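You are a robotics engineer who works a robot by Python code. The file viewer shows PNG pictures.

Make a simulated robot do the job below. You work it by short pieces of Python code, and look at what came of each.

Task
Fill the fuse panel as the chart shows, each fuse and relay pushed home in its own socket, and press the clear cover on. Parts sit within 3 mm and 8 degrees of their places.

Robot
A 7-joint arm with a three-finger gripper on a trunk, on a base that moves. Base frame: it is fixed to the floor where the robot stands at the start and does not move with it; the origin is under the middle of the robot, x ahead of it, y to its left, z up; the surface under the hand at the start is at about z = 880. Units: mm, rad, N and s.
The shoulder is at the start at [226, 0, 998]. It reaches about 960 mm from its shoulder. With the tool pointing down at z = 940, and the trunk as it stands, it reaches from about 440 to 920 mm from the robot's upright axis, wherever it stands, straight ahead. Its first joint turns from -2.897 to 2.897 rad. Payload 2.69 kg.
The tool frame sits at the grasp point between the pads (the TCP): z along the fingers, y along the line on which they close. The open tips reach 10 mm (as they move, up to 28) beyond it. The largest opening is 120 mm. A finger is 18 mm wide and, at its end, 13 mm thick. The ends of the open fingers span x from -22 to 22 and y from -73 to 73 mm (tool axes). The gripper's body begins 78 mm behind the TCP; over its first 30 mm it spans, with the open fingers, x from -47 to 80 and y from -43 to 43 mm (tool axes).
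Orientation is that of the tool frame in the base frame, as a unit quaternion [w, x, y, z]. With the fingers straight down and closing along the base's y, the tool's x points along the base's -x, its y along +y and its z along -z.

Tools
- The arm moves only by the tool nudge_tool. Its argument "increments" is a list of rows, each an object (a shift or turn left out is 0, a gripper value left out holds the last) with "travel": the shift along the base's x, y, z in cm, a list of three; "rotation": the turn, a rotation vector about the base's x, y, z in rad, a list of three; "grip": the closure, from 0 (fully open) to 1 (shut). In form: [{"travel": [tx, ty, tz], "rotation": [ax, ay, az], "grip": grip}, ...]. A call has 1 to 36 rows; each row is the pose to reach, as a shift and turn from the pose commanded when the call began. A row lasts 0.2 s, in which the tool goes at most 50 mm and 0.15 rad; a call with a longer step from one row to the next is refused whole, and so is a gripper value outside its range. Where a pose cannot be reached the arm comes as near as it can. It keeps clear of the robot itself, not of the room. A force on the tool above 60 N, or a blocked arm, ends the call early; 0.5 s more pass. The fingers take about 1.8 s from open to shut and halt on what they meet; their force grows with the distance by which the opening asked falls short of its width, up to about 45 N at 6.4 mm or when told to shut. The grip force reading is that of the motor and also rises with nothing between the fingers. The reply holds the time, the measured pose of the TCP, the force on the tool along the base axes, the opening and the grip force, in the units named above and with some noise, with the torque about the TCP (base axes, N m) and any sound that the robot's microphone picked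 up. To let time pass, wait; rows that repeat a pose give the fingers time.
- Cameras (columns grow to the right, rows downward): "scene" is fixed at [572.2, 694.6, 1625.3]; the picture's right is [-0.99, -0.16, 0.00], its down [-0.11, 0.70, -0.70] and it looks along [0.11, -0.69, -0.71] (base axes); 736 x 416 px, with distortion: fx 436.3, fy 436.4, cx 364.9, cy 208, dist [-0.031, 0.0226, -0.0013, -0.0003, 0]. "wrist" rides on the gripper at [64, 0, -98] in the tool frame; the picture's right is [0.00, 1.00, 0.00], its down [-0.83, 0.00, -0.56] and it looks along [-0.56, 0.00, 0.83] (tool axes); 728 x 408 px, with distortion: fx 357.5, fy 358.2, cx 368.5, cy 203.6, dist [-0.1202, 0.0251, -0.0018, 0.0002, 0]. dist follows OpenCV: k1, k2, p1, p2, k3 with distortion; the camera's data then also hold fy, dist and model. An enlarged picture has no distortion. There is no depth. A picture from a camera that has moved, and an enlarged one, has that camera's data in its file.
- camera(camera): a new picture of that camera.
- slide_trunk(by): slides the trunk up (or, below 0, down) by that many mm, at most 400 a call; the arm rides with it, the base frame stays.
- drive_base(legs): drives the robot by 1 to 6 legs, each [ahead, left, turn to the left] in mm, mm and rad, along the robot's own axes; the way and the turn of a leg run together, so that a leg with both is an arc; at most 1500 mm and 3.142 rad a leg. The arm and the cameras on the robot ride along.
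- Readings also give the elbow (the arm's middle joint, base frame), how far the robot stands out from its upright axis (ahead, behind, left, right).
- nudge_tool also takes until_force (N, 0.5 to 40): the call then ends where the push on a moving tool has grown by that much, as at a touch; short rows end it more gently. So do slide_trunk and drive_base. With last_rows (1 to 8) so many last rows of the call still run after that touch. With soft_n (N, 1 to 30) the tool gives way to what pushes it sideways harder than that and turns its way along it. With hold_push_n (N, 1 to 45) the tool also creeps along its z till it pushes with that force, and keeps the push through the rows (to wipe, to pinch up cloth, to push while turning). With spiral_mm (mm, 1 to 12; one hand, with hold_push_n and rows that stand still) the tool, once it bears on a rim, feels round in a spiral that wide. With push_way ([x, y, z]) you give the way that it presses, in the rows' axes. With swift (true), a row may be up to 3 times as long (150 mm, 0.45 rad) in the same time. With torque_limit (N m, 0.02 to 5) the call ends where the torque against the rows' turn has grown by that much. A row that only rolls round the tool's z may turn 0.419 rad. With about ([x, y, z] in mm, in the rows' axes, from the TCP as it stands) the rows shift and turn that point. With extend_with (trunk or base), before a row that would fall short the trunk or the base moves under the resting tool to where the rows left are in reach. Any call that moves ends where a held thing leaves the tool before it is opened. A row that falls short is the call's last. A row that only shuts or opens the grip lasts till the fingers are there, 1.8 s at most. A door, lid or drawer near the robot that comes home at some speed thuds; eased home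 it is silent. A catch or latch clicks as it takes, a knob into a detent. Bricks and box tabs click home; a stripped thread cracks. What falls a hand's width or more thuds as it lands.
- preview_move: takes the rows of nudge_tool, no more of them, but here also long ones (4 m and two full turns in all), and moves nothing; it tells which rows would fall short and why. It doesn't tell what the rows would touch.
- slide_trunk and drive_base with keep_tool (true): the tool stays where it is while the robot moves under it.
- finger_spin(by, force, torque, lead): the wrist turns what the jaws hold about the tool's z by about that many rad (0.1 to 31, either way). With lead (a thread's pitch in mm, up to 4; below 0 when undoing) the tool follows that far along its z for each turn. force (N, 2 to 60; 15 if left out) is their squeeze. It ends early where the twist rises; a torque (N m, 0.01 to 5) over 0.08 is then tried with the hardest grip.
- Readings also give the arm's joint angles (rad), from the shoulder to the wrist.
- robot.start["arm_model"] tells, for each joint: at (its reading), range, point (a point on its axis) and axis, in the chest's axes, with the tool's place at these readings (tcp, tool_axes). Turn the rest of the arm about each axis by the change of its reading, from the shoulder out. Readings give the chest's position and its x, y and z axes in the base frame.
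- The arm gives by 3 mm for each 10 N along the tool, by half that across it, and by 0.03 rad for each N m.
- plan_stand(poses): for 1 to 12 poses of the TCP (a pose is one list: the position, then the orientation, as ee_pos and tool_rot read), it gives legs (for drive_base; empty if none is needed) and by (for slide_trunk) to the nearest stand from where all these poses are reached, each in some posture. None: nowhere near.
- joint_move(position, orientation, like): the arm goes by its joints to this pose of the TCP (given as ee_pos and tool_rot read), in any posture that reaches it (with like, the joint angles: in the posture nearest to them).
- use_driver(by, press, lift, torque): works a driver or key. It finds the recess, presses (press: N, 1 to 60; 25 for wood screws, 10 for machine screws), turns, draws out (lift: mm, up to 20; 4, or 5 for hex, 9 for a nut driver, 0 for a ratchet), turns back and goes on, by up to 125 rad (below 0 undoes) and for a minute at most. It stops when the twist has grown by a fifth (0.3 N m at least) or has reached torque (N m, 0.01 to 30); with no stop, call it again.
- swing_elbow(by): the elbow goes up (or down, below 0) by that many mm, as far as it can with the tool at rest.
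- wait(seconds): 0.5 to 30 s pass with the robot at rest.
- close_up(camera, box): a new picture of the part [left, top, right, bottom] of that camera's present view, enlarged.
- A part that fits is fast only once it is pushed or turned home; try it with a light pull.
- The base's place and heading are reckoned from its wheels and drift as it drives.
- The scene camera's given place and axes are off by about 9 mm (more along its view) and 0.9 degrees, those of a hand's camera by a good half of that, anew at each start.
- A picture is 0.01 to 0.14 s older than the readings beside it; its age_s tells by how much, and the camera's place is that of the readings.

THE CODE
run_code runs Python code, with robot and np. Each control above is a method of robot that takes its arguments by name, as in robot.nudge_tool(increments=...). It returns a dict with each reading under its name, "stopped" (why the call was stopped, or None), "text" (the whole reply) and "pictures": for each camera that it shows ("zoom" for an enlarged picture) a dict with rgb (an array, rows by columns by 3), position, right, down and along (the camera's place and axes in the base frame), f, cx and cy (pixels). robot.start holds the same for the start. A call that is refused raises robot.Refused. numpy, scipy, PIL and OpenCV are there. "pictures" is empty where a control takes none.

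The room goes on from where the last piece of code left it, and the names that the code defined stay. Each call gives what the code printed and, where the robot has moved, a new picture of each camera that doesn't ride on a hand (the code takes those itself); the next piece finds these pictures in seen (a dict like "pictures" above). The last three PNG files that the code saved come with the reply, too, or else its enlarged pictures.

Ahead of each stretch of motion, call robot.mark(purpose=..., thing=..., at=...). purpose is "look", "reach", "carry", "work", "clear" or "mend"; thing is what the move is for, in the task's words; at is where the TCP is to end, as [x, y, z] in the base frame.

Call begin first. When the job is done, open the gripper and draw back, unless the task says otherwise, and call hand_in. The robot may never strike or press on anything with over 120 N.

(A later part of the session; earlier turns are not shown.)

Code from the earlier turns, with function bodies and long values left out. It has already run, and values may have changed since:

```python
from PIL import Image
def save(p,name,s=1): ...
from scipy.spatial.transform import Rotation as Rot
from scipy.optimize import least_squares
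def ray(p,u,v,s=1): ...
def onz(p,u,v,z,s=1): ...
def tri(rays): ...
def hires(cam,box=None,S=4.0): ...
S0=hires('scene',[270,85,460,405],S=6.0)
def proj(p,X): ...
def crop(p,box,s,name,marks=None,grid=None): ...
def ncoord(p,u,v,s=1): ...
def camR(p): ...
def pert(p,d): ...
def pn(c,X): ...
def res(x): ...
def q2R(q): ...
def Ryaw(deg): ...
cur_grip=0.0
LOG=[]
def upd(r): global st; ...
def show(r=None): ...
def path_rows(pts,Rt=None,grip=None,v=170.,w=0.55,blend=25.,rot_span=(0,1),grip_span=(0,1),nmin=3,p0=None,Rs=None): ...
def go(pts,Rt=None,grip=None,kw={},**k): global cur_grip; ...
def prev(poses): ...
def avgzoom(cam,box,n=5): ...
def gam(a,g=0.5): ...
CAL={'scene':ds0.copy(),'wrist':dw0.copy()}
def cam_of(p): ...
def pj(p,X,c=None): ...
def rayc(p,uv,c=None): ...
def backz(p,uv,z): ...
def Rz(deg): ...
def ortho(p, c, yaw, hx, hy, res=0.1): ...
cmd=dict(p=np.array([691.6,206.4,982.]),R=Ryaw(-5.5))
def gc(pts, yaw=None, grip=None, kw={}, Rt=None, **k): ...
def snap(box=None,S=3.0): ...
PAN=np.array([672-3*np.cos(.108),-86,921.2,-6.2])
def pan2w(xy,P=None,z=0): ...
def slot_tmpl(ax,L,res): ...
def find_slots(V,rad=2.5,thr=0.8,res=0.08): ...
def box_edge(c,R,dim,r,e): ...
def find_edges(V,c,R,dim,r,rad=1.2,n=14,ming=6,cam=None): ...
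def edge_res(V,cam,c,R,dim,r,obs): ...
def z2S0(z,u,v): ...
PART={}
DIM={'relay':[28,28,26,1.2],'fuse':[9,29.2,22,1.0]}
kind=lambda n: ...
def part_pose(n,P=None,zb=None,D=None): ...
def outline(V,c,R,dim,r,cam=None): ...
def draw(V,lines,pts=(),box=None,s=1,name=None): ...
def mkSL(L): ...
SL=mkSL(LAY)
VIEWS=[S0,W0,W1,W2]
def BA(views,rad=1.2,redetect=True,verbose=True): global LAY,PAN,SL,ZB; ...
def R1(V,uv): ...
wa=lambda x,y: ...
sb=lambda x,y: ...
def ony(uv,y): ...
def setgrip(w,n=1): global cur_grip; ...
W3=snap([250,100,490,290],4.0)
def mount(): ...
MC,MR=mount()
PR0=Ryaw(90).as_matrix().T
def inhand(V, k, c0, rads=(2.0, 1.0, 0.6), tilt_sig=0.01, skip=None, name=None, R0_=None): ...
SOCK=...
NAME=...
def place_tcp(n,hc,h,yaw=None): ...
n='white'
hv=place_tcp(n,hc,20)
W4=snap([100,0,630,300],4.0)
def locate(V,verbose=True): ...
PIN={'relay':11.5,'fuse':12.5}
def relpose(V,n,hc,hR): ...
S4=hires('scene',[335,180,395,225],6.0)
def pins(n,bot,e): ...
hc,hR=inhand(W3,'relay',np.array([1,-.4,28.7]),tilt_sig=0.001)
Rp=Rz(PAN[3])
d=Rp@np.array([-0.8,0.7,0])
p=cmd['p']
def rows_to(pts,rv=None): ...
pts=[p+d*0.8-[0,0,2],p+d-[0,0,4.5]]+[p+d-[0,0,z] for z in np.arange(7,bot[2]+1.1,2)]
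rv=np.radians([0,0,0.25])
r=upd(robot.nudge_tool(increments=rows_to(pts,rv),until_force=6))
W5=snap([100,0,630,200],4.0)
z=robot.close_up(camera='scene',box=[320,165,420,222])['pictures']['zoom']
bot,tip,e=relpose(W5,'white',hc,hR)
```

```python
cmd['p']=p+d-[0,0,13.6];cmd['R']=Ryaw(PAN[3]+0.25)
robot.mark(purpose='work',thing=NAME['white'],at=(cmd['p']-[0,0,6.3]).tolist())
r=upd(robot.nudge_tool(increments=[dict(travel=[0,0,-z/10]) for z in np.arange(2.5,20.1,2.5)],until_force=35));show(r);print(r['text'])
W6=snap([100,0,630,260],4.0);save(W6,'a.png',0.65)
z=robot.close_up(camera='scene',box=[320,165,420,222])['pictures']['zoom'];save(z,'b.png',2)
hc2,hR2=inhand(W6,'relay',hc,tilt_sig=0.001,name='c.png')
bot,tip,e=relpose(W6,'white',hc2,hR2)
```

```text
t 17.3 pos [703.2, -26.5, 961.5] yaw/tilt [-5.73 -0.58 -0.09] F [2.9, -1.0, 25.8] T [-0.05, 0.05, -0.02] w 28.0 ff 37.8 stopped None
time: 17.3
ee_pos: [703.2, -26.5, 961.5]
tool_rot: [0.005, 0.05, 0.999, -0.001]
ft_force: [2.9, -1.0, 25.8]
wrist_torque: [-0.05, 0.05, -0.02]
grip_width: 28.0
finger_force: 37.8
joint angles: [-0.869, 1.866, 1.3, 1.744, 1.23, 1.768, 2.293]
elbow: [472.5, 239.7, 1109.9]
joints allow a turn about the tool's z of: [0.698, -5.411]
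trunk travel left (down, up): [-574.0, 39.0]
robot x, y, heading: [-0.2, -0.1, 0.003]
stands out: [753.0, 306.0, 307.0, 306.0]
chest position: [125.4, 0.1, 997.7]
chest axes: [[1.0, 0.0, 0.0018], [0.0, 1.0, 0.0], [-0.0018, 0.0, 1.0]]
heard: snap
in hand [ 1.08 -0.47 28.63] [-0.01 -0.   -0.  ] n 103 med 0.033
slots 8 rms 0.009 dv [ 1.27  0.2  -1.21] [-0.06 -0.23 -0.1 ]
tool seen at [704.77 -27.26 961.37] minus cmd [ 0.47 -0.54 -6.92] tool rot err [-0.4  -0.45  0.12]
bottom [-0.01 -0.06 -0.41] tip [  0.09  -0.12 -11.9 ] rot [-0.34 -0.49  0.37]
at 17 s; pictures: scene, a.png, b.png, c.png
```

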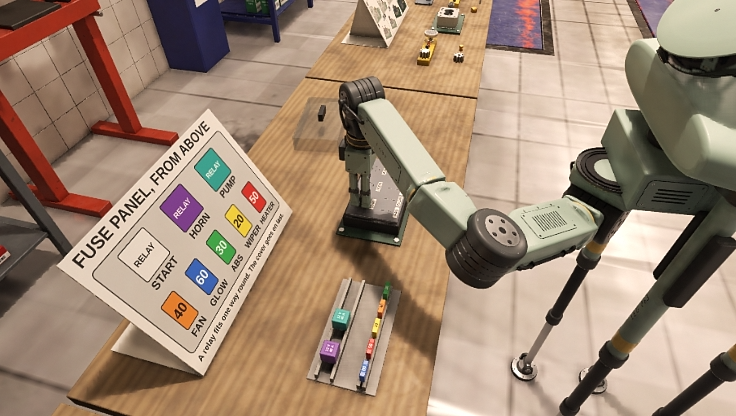

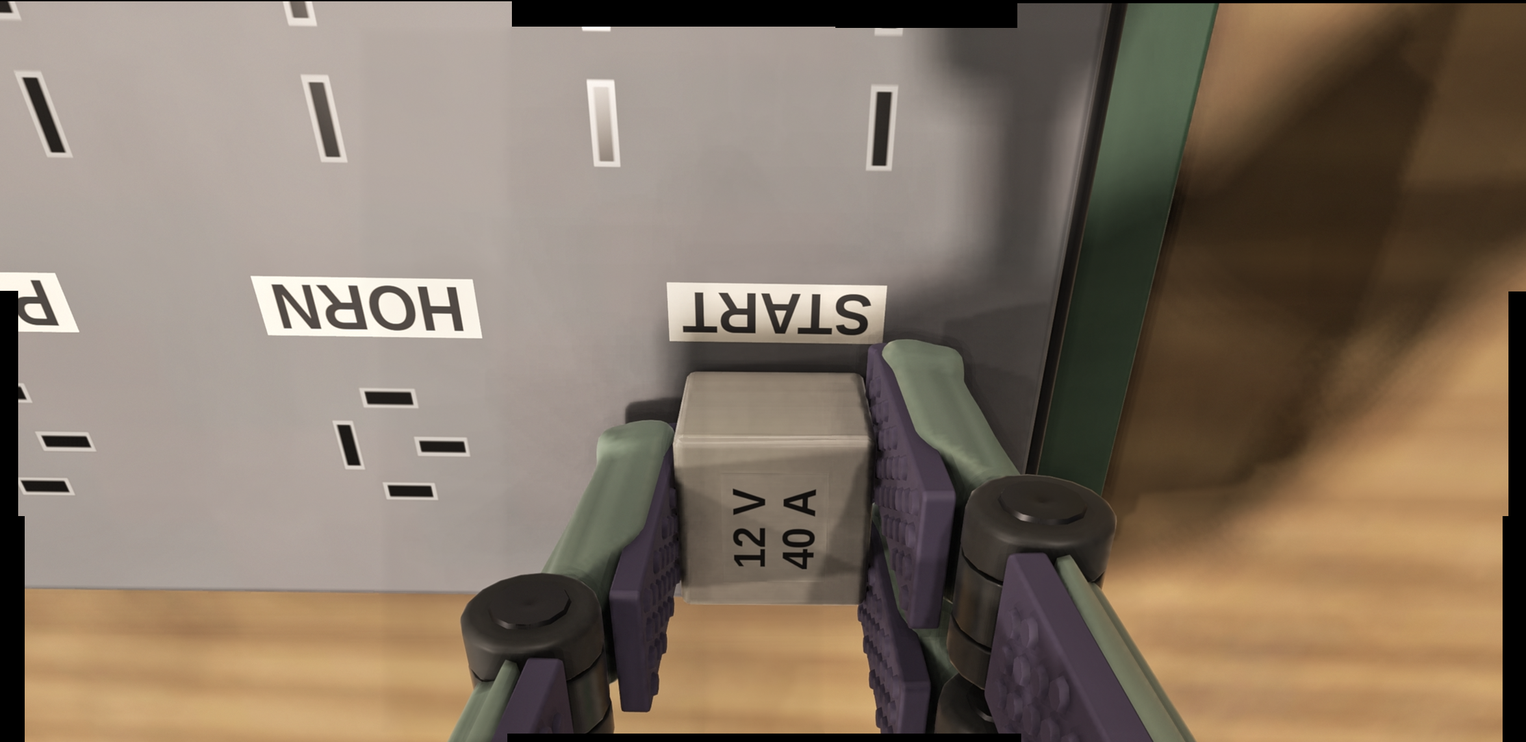

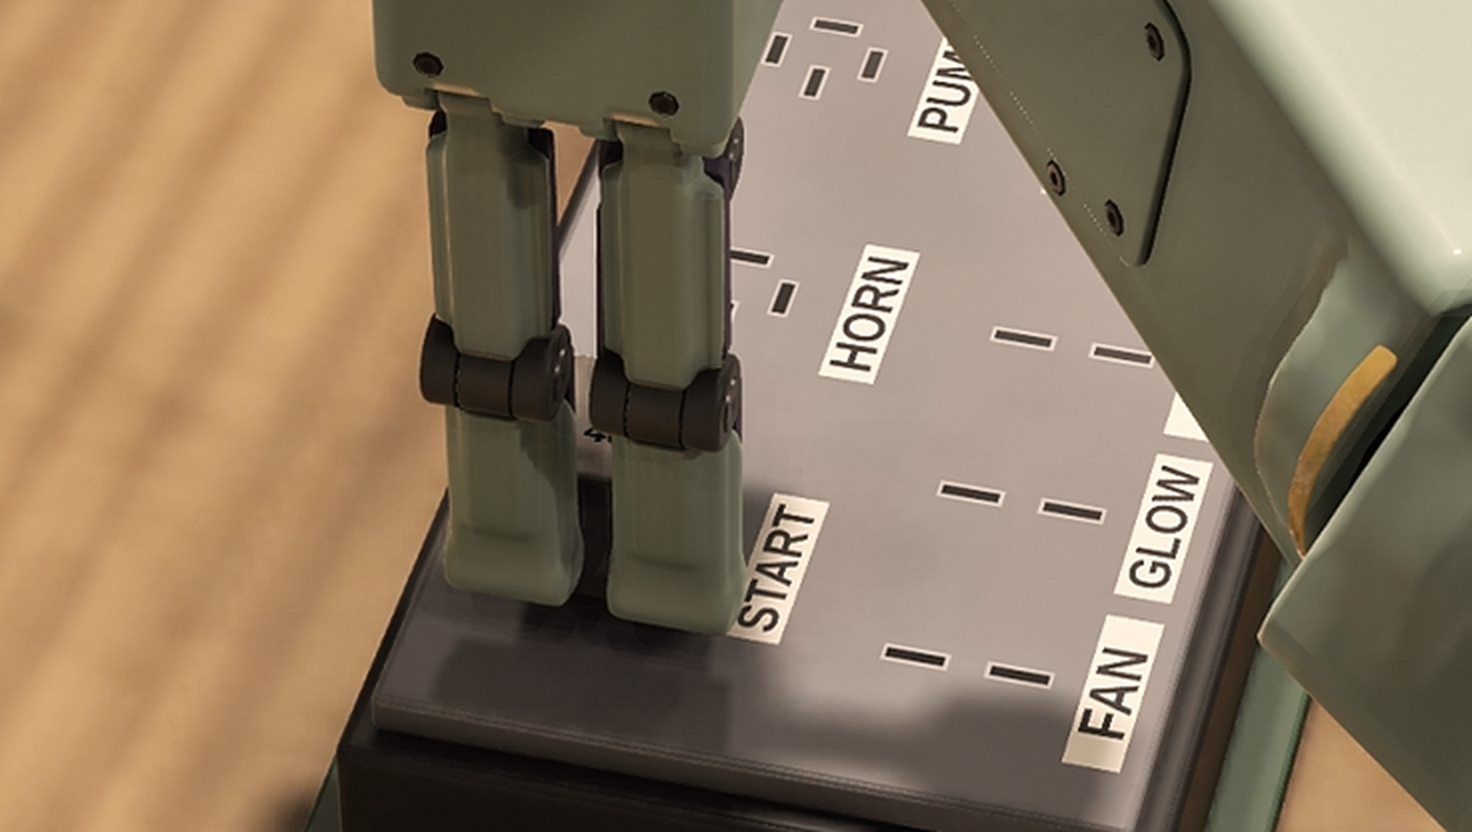

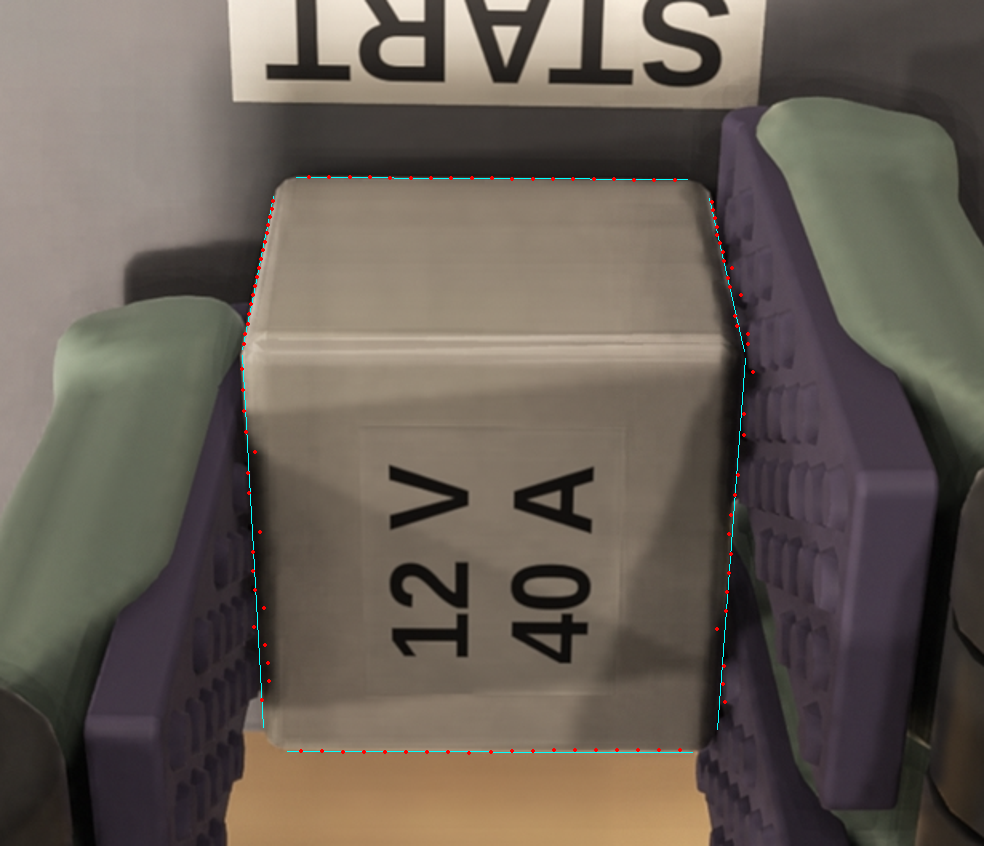

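```python
cmd['p']=cmd['p']-[0,0,20]
robot.mark(purpose='work',thing=NAME['white'],at=[704.4,-26.8,962])
r=upd(robot.nudge_tool(increments=[dict(travel=[0,0,z/10]) for z in (7,13,15.5,15.5,15.5)]));show(r);print(r['text'])
cmd['p']=cmd['p']+[0,0,15.5]
W7=snap([100,0,630,200],4.0)
bot,tip,e=relpose(W7,'white',hc2,hR2)
```

```text
t 18.4 pos [703.6, -26.6, 961.5] yaw/tilt [-5.84 -0.12 -0.11] F [0.9, -3.1, -7.6] T [-0.09, -0.1, 0.03] w 28.0 ff 38.6 stopped None
time: 18.4
ee_pos: [703.6, -26.6, 961.5]
tool_rot: [0.001, 0.051, 0.999, -0.001]
ft_force: [0.9, -3.1, -7.6]
mean force: [0.47, -3.04, -7.43]
wrist_torque: [-0.09, -0.1, 0.03]
grip_width: 28.0
finger_force: 38.6
joint angles: [-0.867, 1.869, 1.299, 1.738, 1.223, 1.773, 2.295]
elbow: [473.0, 236.6, 1111.6]
joints allow a turn about the tool's z of: [0.698, -5.411]
trunk travel left (down, up): [-574.0, 39.0]
robot x, y, heading: [-0.2, -0.1, 0.003]
stands out: [755.0, 306.0, 306.0, 306.0]
chest position: [126.2, -0.9, 997.5]
chest axes: [[1.0, -0.0001, -0.0006], [0.0001, 1.0, 0.0002], [0.0006, -0.0002, 1.0]]
slots 8 rms 0.009 dv [0.81 0.5  0.37] [-0.12 -0.27 -0.05]
tool seen at [705.2  -27.28 961.37] minus cmd [ 0.9  -0.56 -2.42] tool rot err [-0.35  0.05  0.09]
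bottom [ 0.05 -0.04 -0.4 ] tip [  0.05  -0.11 -11.9 ] rot [-0.34  0.01  0.34]
at 18 s; pictures: scene, 192_zoom.png, 193_zoom.png, 194_zoom.png
```

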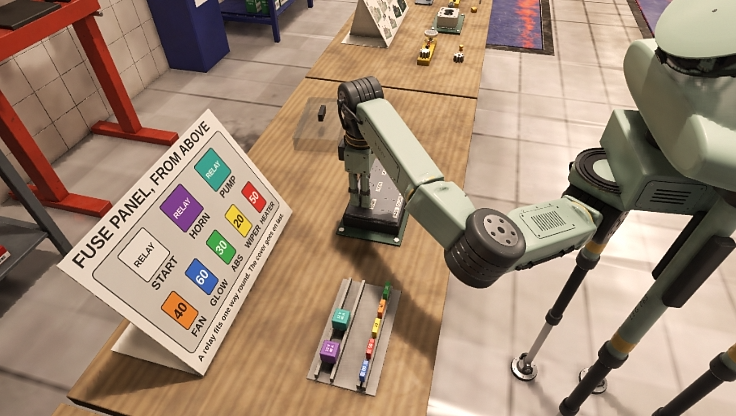

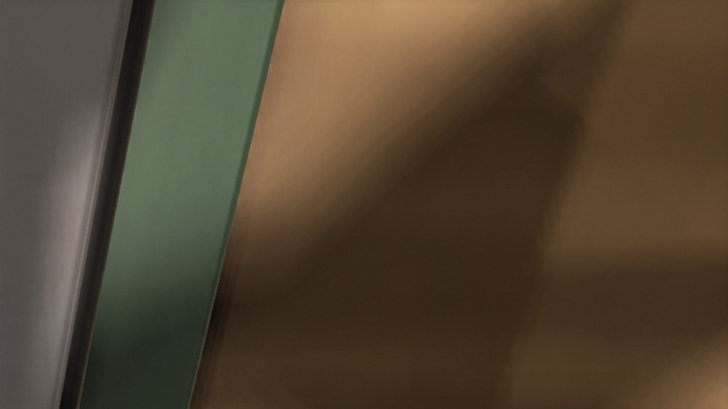

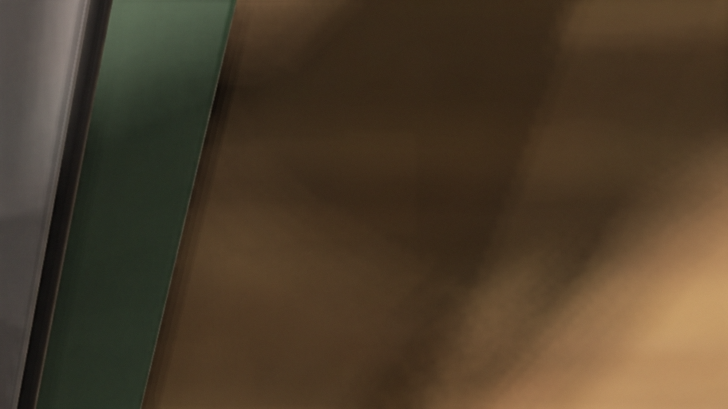

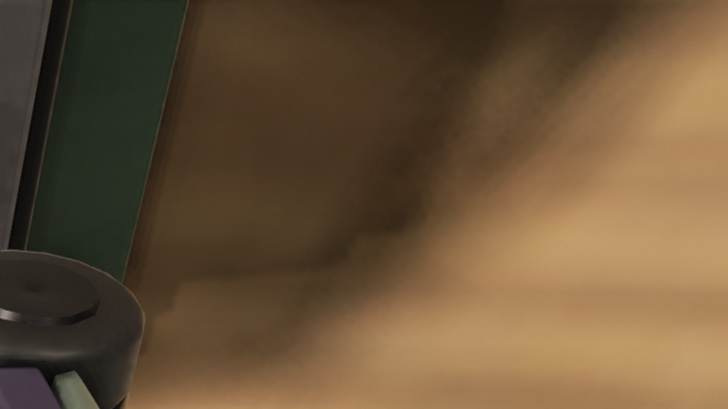

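```python
HC={'relay':np.array([1.05,-0.45,28.6]),'fuse':np.array([1.05,-0.45,29.5])}
def grasp_tcp(n):
    Rt=Ryaw(PART[n][2]*0+83.85).as_matrix();return part_pose(n)[0]-Rt@HC[kind(n)]
def release(n,w,up):
    global cur_grip
    robot.mark(purpose='clear',thing=NAME[n],at=(cmd['p']+[0,0,up]).tolist())
    cur_grip=1-w/120
    rows=[dict(grip=cur_grip)]+[dict(travel=[0,0,up*f/10]) for f in(0.25,0.7,1)]
    r=upd(robot.nudge_tool(increments=rows));cmd['p']=cmd['p']+[0,0,up];show(r)
def reach(n,w,zt=1002):
    g=grasp_tcp(n);p=cmd['p']
    robot.mark(purpose='reach',thing=NAME[n],at=g.tolist())
    pts=[[p[0],p[1],zt],[g[0],g[1],zt],g] if p[2]<zt-6 else [[g[0],g[1],zt-5],g]
    rows=path_rows(pts,Ryaw(83.85),1-w/120,p0=cmd['p'],Rs=cmd['R'],v=220,w=0.75,blend=32,rot_span=(0.03,0.80))
    t=robot.preview_move(increments=rows)['text'];assert t.startswith('every'),t
    gc(pts,83.85,1-w/120,v=220,w=0.75,blend=32,rot_span=(0.03,0.80))
def look_in(n,name='a.png',rads=(2.5,1.2,0.6)):
    V=snap([300,115,440,250],4.0)
    c,R=inhand(V,kind(n),HC[kind(n)].copy(),rads=rads,tilt_sig=0.002,name=name)
    return V,c,R
release('white',42,26)
reach('teal',42)
V,c,R=look_in('teal')
```

```text
t 20.8 pos [703.4, -28.4, 990.2] yaw/tilt [-5.84 -0.12 -0.11] F [-0.4, 0.9, -0.2] T [-0.06, 0.04, -0.05] w 42.0 ff 0.0 stopped None
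t 25.2 pos [697.4, 273.1, 935.1] yaw/tilt [83.51 -0.23  0.26] F [0.0, 0.0, -0.3] T [0.0, -0.02, 0.04] w 42.0 ff 0.0 stopped None
in hand [ 0.24 -0.93 30.22] [-0.   2.1 -0.4] n 110 med 0.044
at 25 s; pictures: scene, a.png
```

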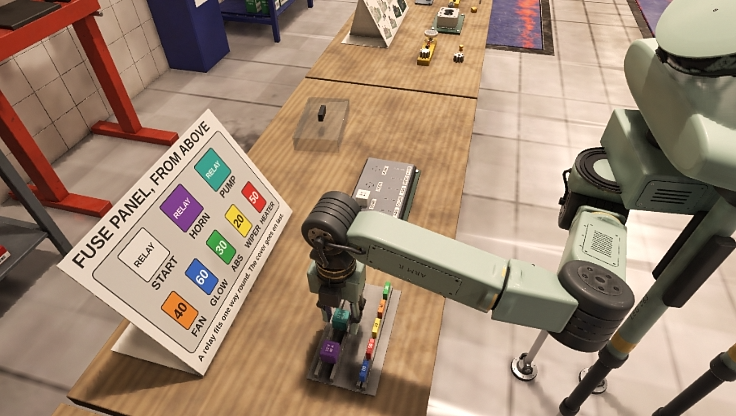

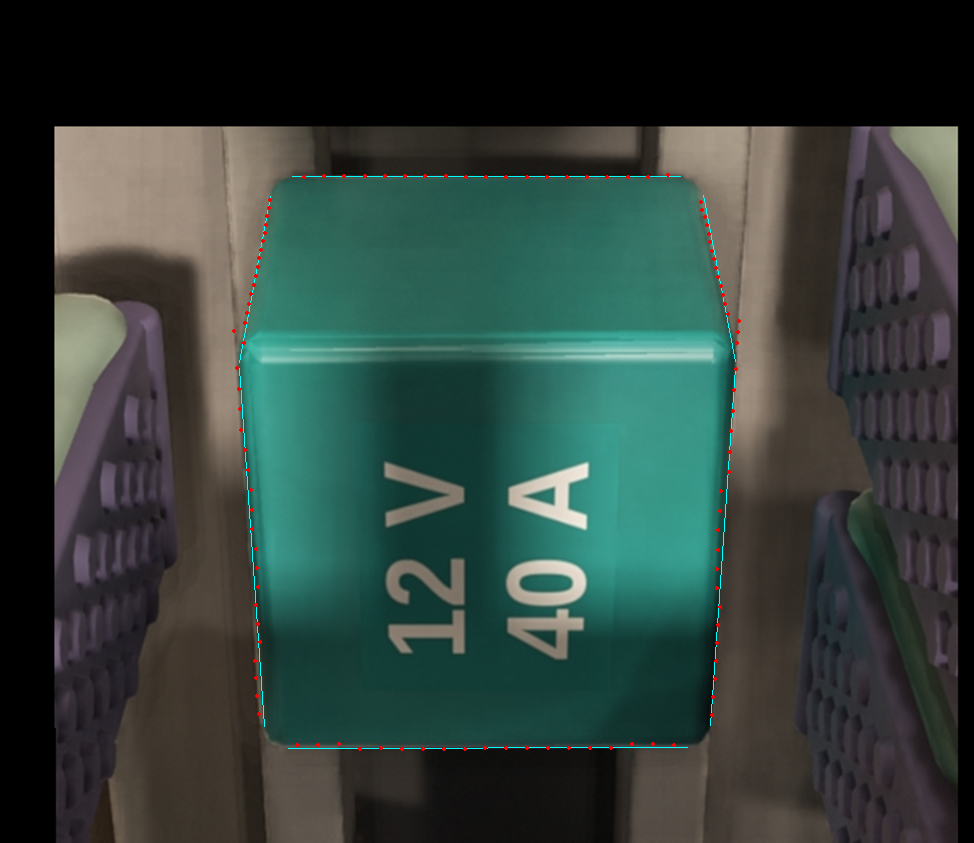

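```python
def inhand(V,k,c0,rads=(2.0,1.0,0.6),tilt=(0,0),name=None,R0_=None,**_):
    D=DIM[k];cam=(MC,MR);x=np.r_[c0,0];Rb=PR0 if R0_ is None else R0_
    pose=lambda x:(x[:3],Rot.from_rotvec([tilt[0],tilt[1],x[3]]).as_matrix()@Rb,D[:3],D[3])
    for rad in rads:
        obs=find_edges(V,*pose(x),rad=rad,cam=cam,n=20)
        f=lambda x:np.r_[edge_res(V,cam,*pose(x),obs)/0.08,x[3]/0.02,(x[:3]-c0)/2]
        x=least_squares(f,x,loss='cauchy',x_scale=[1,1,1,.01]).x
    e=edge_res(V,cam,*pose(x),obs)
    print('in hand',x[:3],np.degrees(x[3]).round(2),'n',len(e),'med',np.median(abs(e)).round(3))
    if name:
        L=outline(V,*pose(x),cam);a=np.concatenate(L);b=[a[:,0].min()-100,a[:,1].min()-40,a[:,0].max()+100,a[:,1].max()+40]
        draw(V,L,[u for e,u in obs],box=b,s=1.5,name=name)
    return pose(x)[:2]
c,R=inhand(V,'relay',HC['relay'].copy())
def grip_part(n,c,w):
    global cur_grip
    dy=c[1]-HC[kind(n)][1]
    sh=cmd['R'].as_matrix()@np.array([0,dy,0]) if abs(dy)>0.6 else np.zeros(3)
    cur_grip=1-w/120
    rows=[dict(grip=cur_grip)] if not sh.any() else [dict(travel=(sh/10).tolist(),grip=cur_grip)]*4
    r=upd(robot.nudge_tool(increments=rows));cmd['p']=cmd['p']+sh;show(r)
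    assert r['finger_force']>20 and r['grip_width']>DIM[kind(n)][0]-4
    V=snap([300,105,440,250],4.0)
    return (V,)+inhand(V,kind(n),HC[kind(n)].copy(),name='a.png')
def carry(n,hc,zt,h=20):
    hv=place_tcp(n,hc,h);p=cmd['p']
    robot.mark(purpose='carry',thing=NAME[n],at=place_tcp(n,hc,0).tolist())
    pts=[[p[0],p[1],zt],[hv[0],hv[1],zt],hv]
    rows=path_rows(pts,Ryaw(PAN[3]),None,p0=cmd['p'],Rs=cmd['R'],v=220,w=0.75,blend=32,rot_span=(0.12,0.88))
    t=robot.preview_move(increments=rows)['text'];assert t.startswith('every'),t
    gc(pts,PAN[3],v=220,w=0.75,blend=32,rot_span=(0.12,0.88))
def scene_check(n,bot,e,name='c.png'):
    s=pan2w(SOCK[n],z=8);u=pj(dict(S0,f=436.3,cx=364.9,cy=208),s)[0]
    z=avgzoom('scene',[int(u[0]-61),int(u[1]-35),int(u[0]+62),int(u[1]+35)],3);z['rgb']=gam(z['rgb']*1.2,0.75);z['cam']='scene'
    u=pj(z,s)[0];b=[u[0]-65,u[1]-55,u[0]+65,u[1]+45]
    i1=draw(z,[pj(z,Q) for Q in pins(n,bot,e)],[pj(z,pan2w(SL[k][:2]))[0] for k in SL],box=b,s=6);i2=crop(z,b,6,None)
    Image.fromarray(np.hstack([np.array(i1),np.array(i2)])).save(name);return z
def hover_look(n,hc,hR):
    V=snap([100,0,630,255],4.0);save(V,'b.png',0.6)
    inhand(V,kind(n),hc.copy(),rads=(1.5,0.6))
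    bot,tip,e=relpose(V,n,hc,hR);scene_check(n,bot,e);return V,bot,tip,e
n='teal'
Vg,hc,hR=grip_part(n,c,19)
carry(n,hc,1014)
Vh,bot,tip,e=hover_look(n,hc,hR)
```

```text
in hand [ 0.76 -1.02 29.41] -0.2 n 110 med 0.083
t 26.2 pos [697.3, 273.1, 935.1] yaw/tilt [83.51 -0.23  0.26] F [0.2, 0.5, 0.3] T [0.0, 0.01, -0.03] w 28.0 ff 36.2 stopped None
in hand [ 0.69 -0.4  29.65] -0.04 n 109 med 0.092
t 30.8 pos [691.7, -151.4, 983.2] yaw/tilt [-5.96 -0.11  0.12] F [0.1, -0.2, 0.0] T [-0.05, 0.0, -0.04] w 28.0 ff 36.2 stopped None
in hand [ 0.85 -0.42 29.43] 0.01 n 104 med 0.029
slots 7 rms 0.01 dv [0.3  0.91 0.47] [-0.08 -0.18 -0.14]
tool seen at [ 691.74 -151.48  983.19] minus cmd [ 0.14 -0.65  0.4 ] tool rot err [-0.13  0.04  0.14]
bottom [ 0.19 -0.74 20.4 ] tip [ 0.18 -0.77  8.9 ] rot [-0.14  0.03  0.19]
at 31 s; pictures: scene, a.png, b.png, c.png
```

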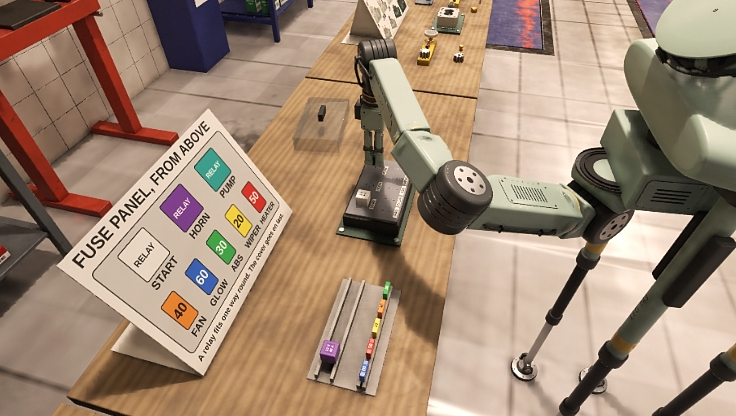

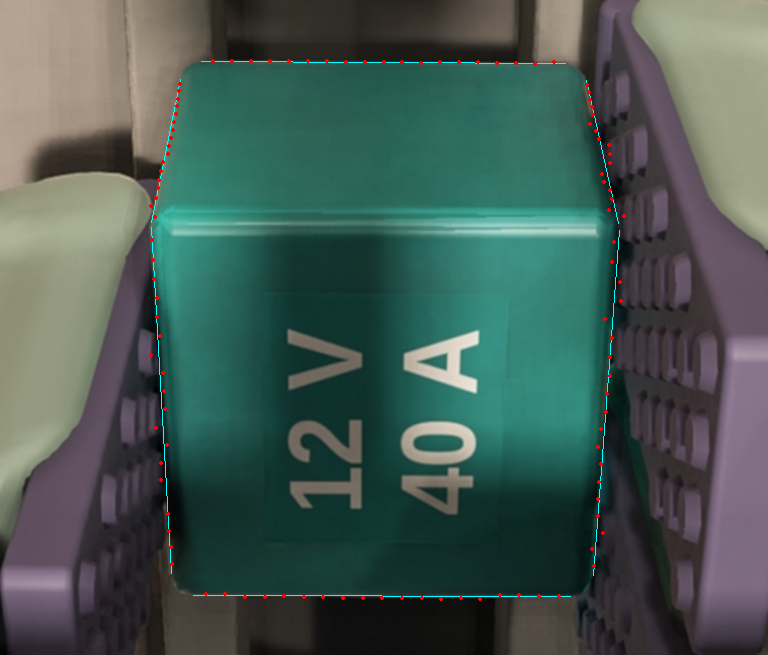

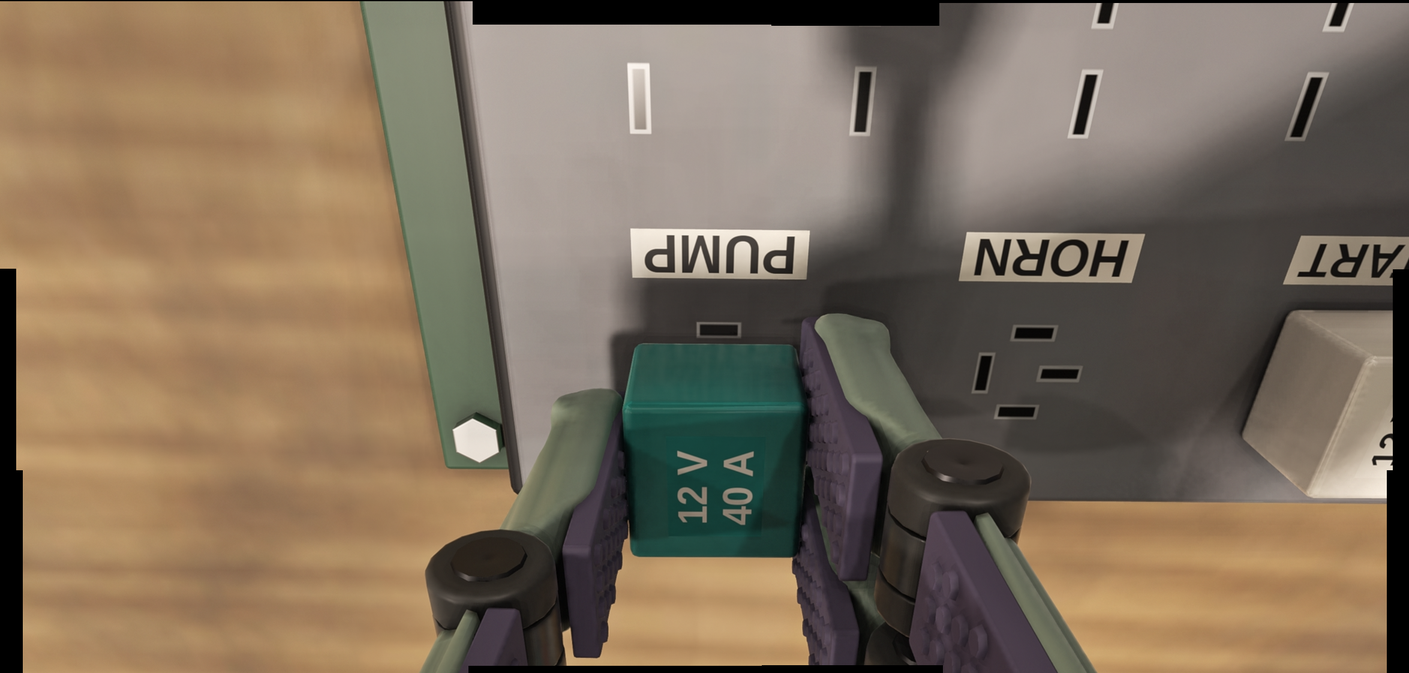

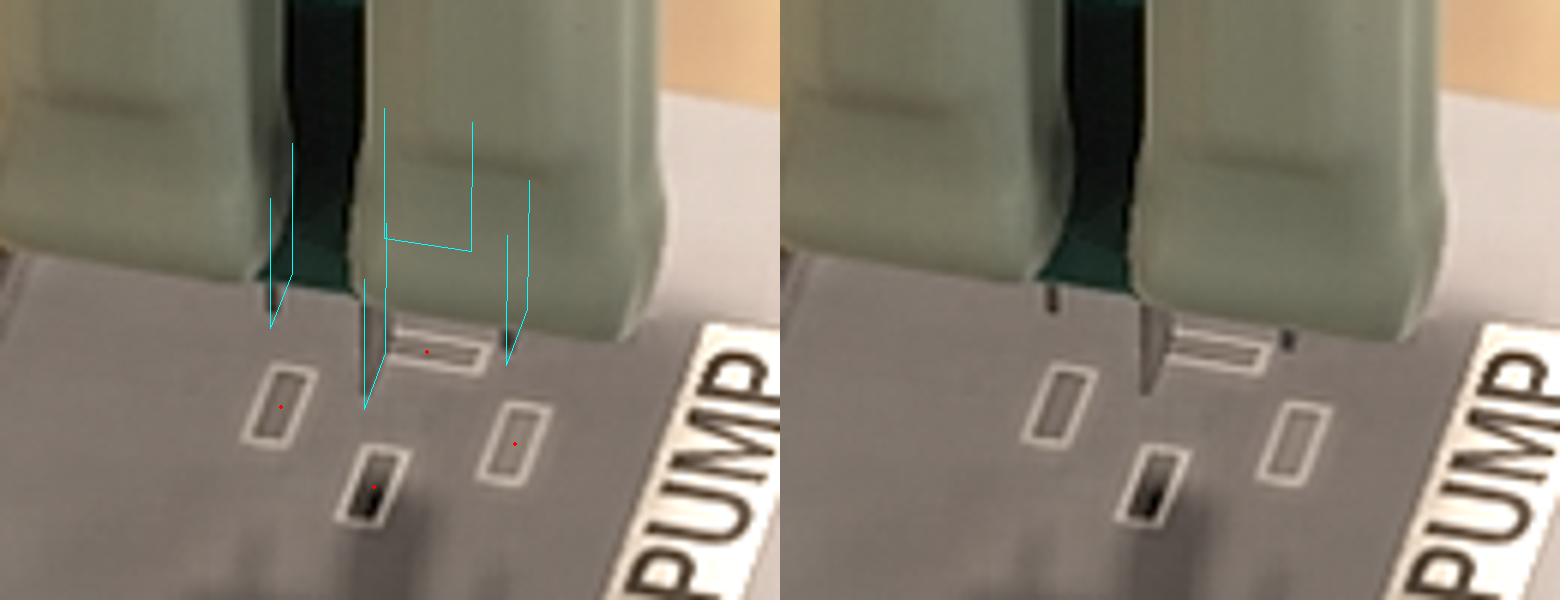

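```python
def heard(r): return [l for l in r['text'].split('\n') if l.startswith(('heard','mean'))]
def enter(n,bot,tip,e,hend=7.0,bias=(0,0)):
    d=Rz(PAN[3])@np.array([-tip[0]+bias[0],-tip[1]+bias[1],0]);p=cmd['p'].copy();dz=bot[2]-hend
    rv=np.array([0,0,-e[2]]) if abs(e[2])>0.005 else np.zeros(3)
    pts=[p+d*0.8-[0,0,2],p+d-[0,0,4.5]]+[p+d-[0,0,z] for z in np.linspace(7,dz,4)]
    r=upd(robot.nudge_tool(increments=rows_to(pts,rv),until_force=5));show(r)
    cmd['R']=Rot.from_rotvec(rv)*cmd['R']
    if r['stopped']:
        cmd['p']=np.r_[(p+d)[:2],p[2]-(LOG[-2]['ee_pos'][2]-r['ee_pos'][2])]
    else: cmd['p']=pts[-1]
    return r,p[2]-bot[2]-0.4
def press(n,zseat,over=13,pull=1.8):
    p=cmd['p'].copy();robot.mark(purpose='work',thing=NAME[n],at=[p[0],p[1],zseat])
    zs=np.linspace(p[2],zseat-over,8)[1:]
    r=upd(robot.nudge_tool(increments=rows_to([[p[0],p[1],z] for z in zs]),until_force=38));show(r);print(heard(r))
    if r['stopped']: cmd['p'][2]=zseat;return r
    cmd['p']=np.array([p[0],p[1],zs[-1]])
    if 'snap' not in r['text'] and 'click' not in r['text']: return r
    zs=[zseat-over/2,zseat,zseat+pull,zseat+pull,zseat+pull]
    r=upd(robot.nudge_tool(increments=rows_to([[p[0],p[1],z] for z in zs])));show(r);print(heard(r))
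    cmd['p']=np.array([p[0],p[1],zs[-1]]);return r
def seat_look(n,hc,hR):
    V=snap([100,0,630,255],4.0);save(V,'b.png',0.6)
    c,R=inhand(V,kind(n),hc.copy(),rads=(1.5,0.6))
    return relpose(V,n,c,R)
r,zseat=enter(n,bot,tip,e)
if not r['stopped']:
    press(n,zseat);seat_look(n,hc,hR)
```

```text
t 32.5 pos [690.9, -151.0, 970.5] yaw/tilt [-6.07 -0.12 -0.11] F [0.4, -0.3, 2.5] T [-0.05, -0.03, -0.01] w 28.0 ff 36.0 stopped None
t 34.2 pos [690.2, -150.8, 961.3] yaw/tilt [-5.96 -0.34  0.02] F [2.2, -0.4, 26.5] T [0.07, 0.08, -0.04] w 28.0 ff 36.0 stopped None
['heard: snap']
t 35.3 pos [690.4, -150.8, 961.3] yaw/tilt [-5.84 -0.01 -0.11] F [-0.7, -3.1, -8.1] T [-0.1, -0.07, 0.01] w 28.0 ff 36.2 stopped None
['mean force: [-0.25, -3.0, -6.55]']
in hand [ 0.6  -0.47 29.81] -0.04 n 105 med 0.026
slots 6 rms 0.013 dv [0.55 1.19 0.11] [-0.09 -0.13 -0.  ]
tool seen at [ 691.8  -150.71  961.89] minus cmd [ 0.31 -0.67 -1.9 ] tool rot err [-0.08  0.09  0.16]
bottom [ 0.23 -0.   -1.06] tip [  0.21  -0.02 -12.56] rot [-0.09  0.09  0.2 ]
at 35 s; pictures: scene, b.png
```

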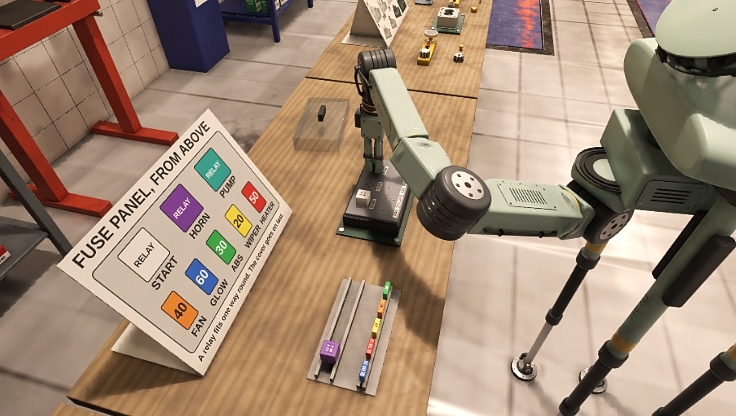

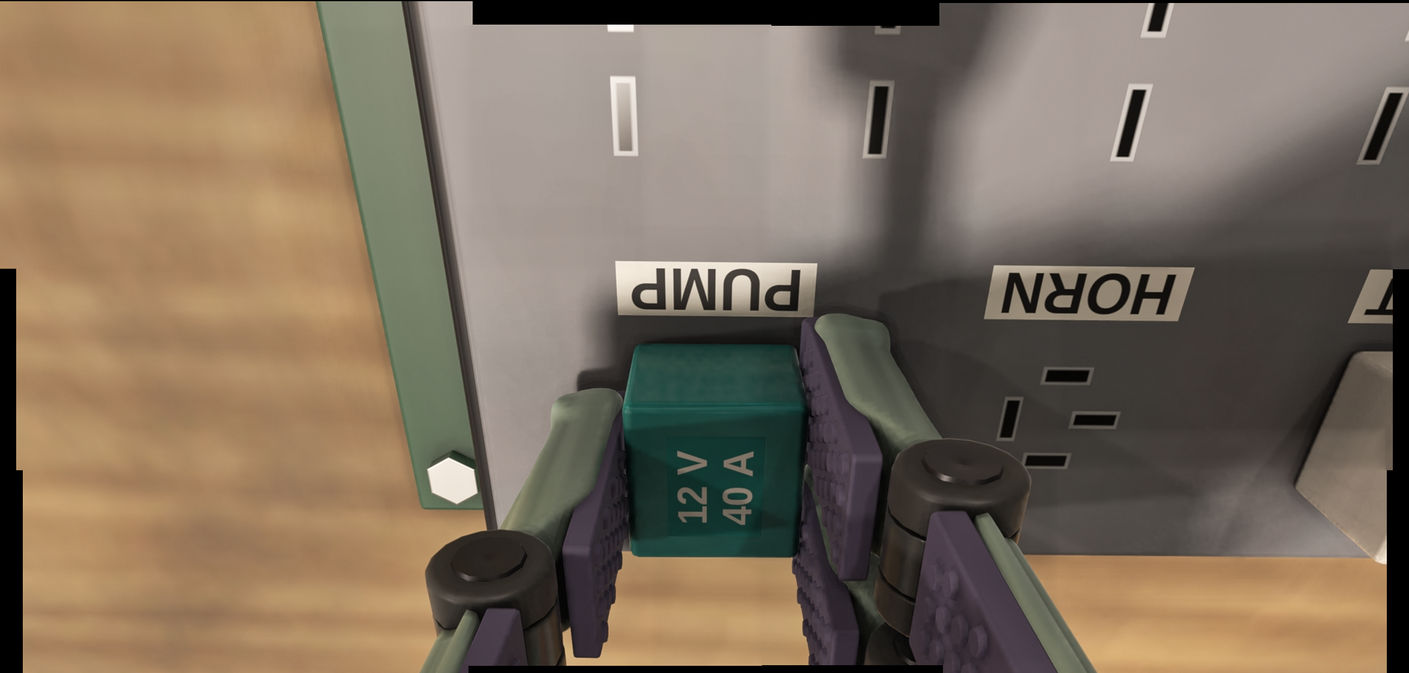

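```python
release('teal',42,28)
n='purple'
reach(n,42,zt=1003)
V,c,R=look_in(n)
```

```text
t 37.8 pos [691.1, -150.3, 992.5] yaw/tilt [-5.84  0.    0.  ] F [1.3, 0.3, -0.1] T [0.01, -0.01, 0.01] w 42.3 ff 0.0 stopped None
t 42.3 pos [701.6, 339.1, 934.8] yaw/tilt [83.76 -0.08  0.09] F [0.8, -0.2, -0.2] T [-0.03, 0.0, -0.01] w 42.3 ff 0.1 stopped None
in hand [ 0.53 -1.57 30.21] -0.16 n 110 med 0.062
at 42 s; pictures: scene, a.png
```

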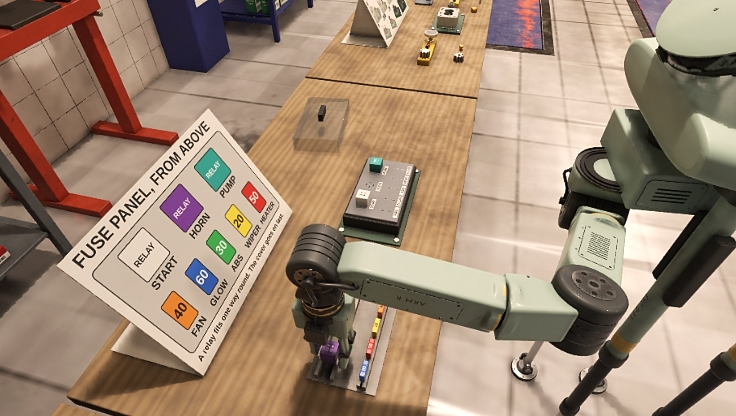

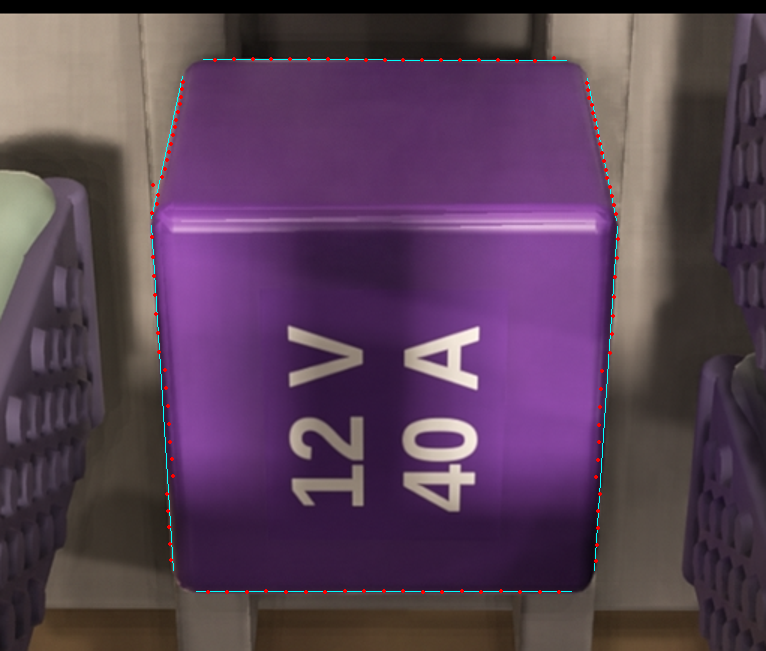

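```python
PIN['relay']=10.8
Vg,hc,hR=grip_part(n,c,19)
carry(n,hc,1015)
Vh,bot,tip,e=hover_look(n,hc,hR)
```

```text
t 43.2 pos [704.1, 340.5, 935.3] yaw/tilt [83.76 -0.08  0.09] F [0.3, 0.4, -0.1] T [-0.02, -0.02, 0.0] w 28.2 ff 29.6 stopped None
in hand [ 0.91 -0.38 30.5 ] -0.07 n 108 med 0.045
t 47.8 pos [699.5, -89.7, 984.5] yaw/tilt [-5.96 -0.23  0.01] F [-0.8, -0.4, -0.3] T [-0.02, 0.01, 0.0] w 28.2 ff 36.5 stopped None
in hand [ 1.21 -0.44 29.87] -0.18 n 106 med 0.027
slots 4 rms 0.006 dv [ 1.12  0.48 -1.27] [ 0.   -0.1  -0.05]
tool seen at [698.98 -89.74 984.37] minus cmd [ 0.61 -0.51  0.73] tool rot err [-0.2  -0.01  0.05]
bottom [ 0.68 -0.6  20.73] tip [ 0.69 -0.63  9.93] rot [-0.2  -0.03  0.12]
at 48 s; pictures: scene, a.png, b.png, c.png
```

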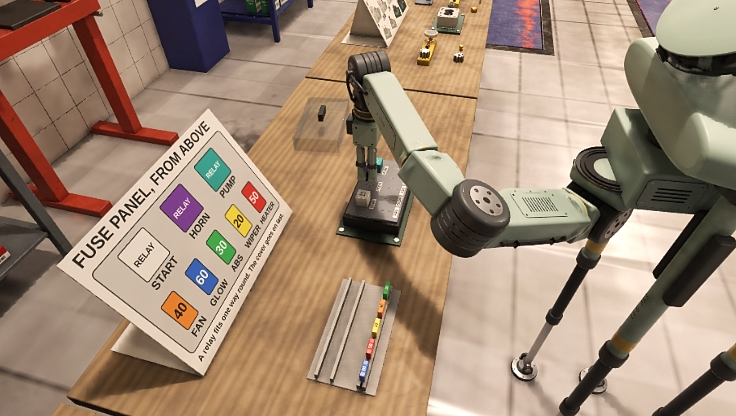

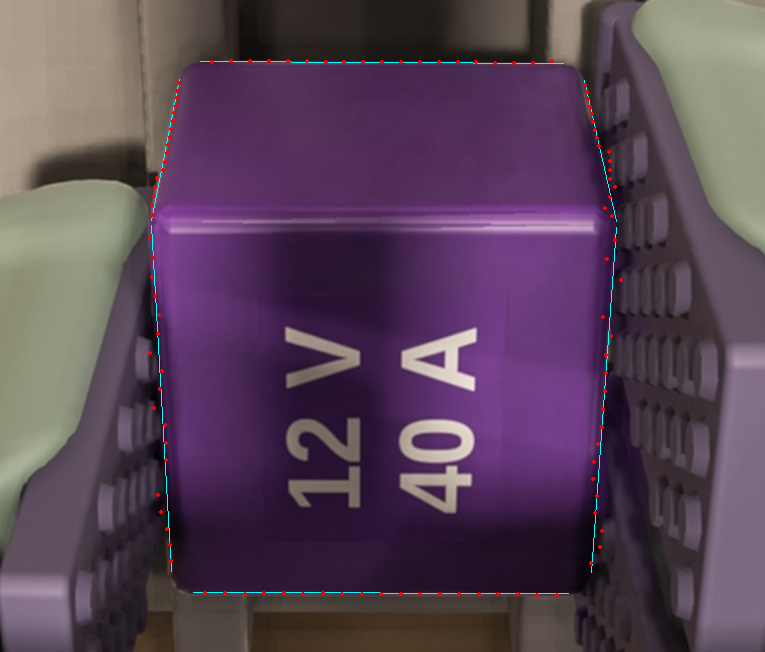

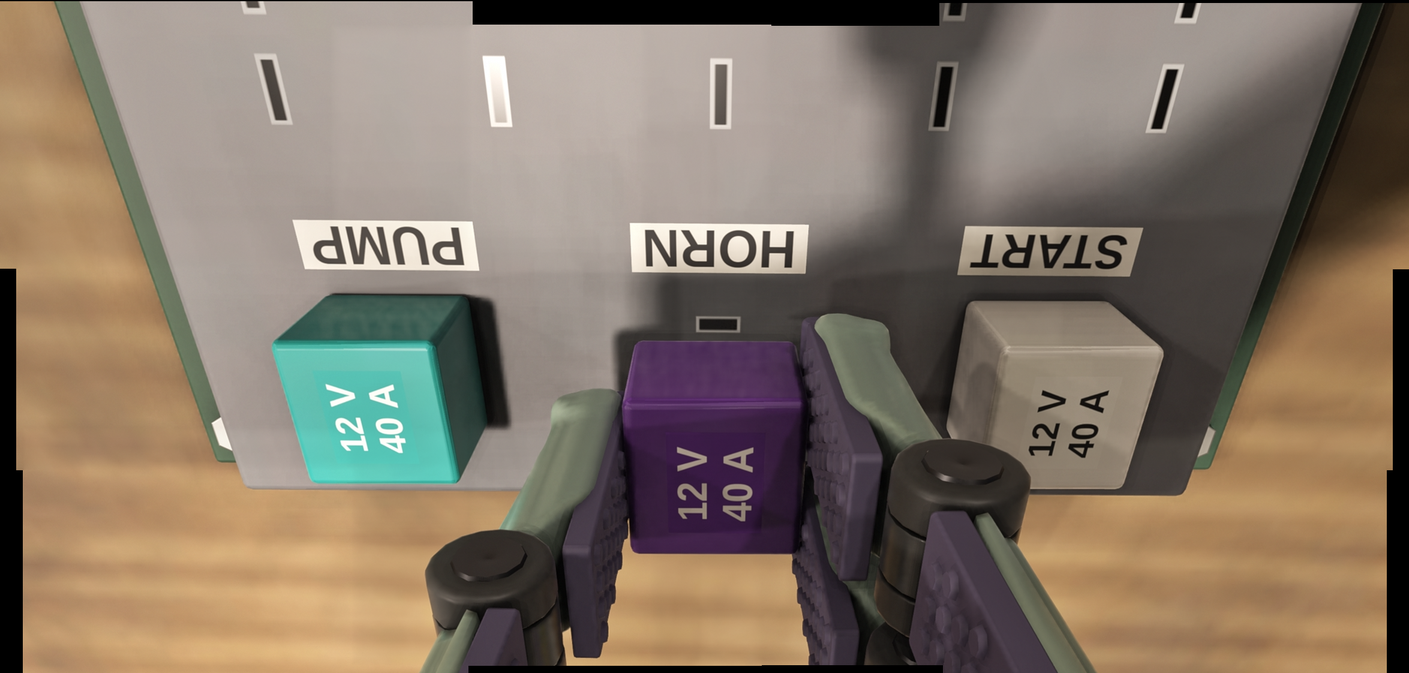

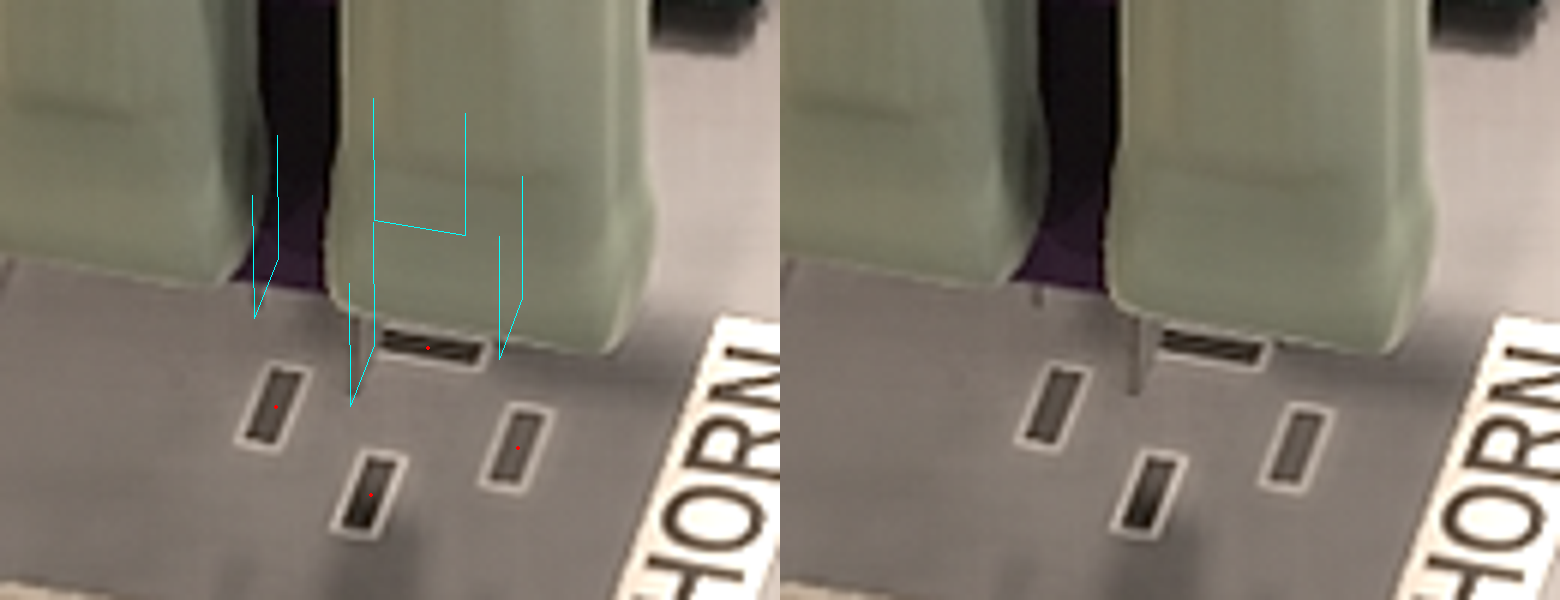

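```python
r,zseat=enter(n,bot+[0,0,0.5],tip,e,bias=(0.25,0))
if not r['stopped']:
    press(n,zseat);seat_look(n,hc,hR)
```

```text
t 49.4 pos [697.1, -88.2, 970.8] yaw/tilt [-5.96 -0.23 -0.1 ] F [1.0, -1.2, 2.9] T [-0.11, -0.05, 0.0] w 28.2 ff 36.3 stopped None
t 51.0 pos [698.2, -88.9, 962.5] yaw/tilt [-6.19 -0.46  0.02] F [2.0, 1.1, 25.5] T [0.05, 0.09, -0.02] w 28.2 ff 35.4 stopped None
['heard: snap']
t 52.1 pos [698.4, -89.0, 962.5] yaw/tilt [-6.19 -0.34  0.13] F [3.2, 0.1, -4.3] T [0.0, -0.13, -0.05] w 28.2 ff 35.9 stopped None
['mean force: [2.33, 0.09, -4.75]']
in hand [ 0.99 -0.49 30.21] -0.1 n 108 med 0.036
slots 4 rms 0.005 dv [ 0.32 -0.24 -0.78] [ 0.02 -0.1  -0.11]
tool seen at [698.45 -89.07 962.55] minus cmd [ 0.45 -0.53 -1.27] tool rot err [-0.21 -0.18 -0.  ]
bottom [ 0.13 -0.09 -0.81] tip [  0.17  -0.13 -11.61] rot [-0.19 -0.2   0.1 ]
at 52 s; pictures: scene, b.png
```

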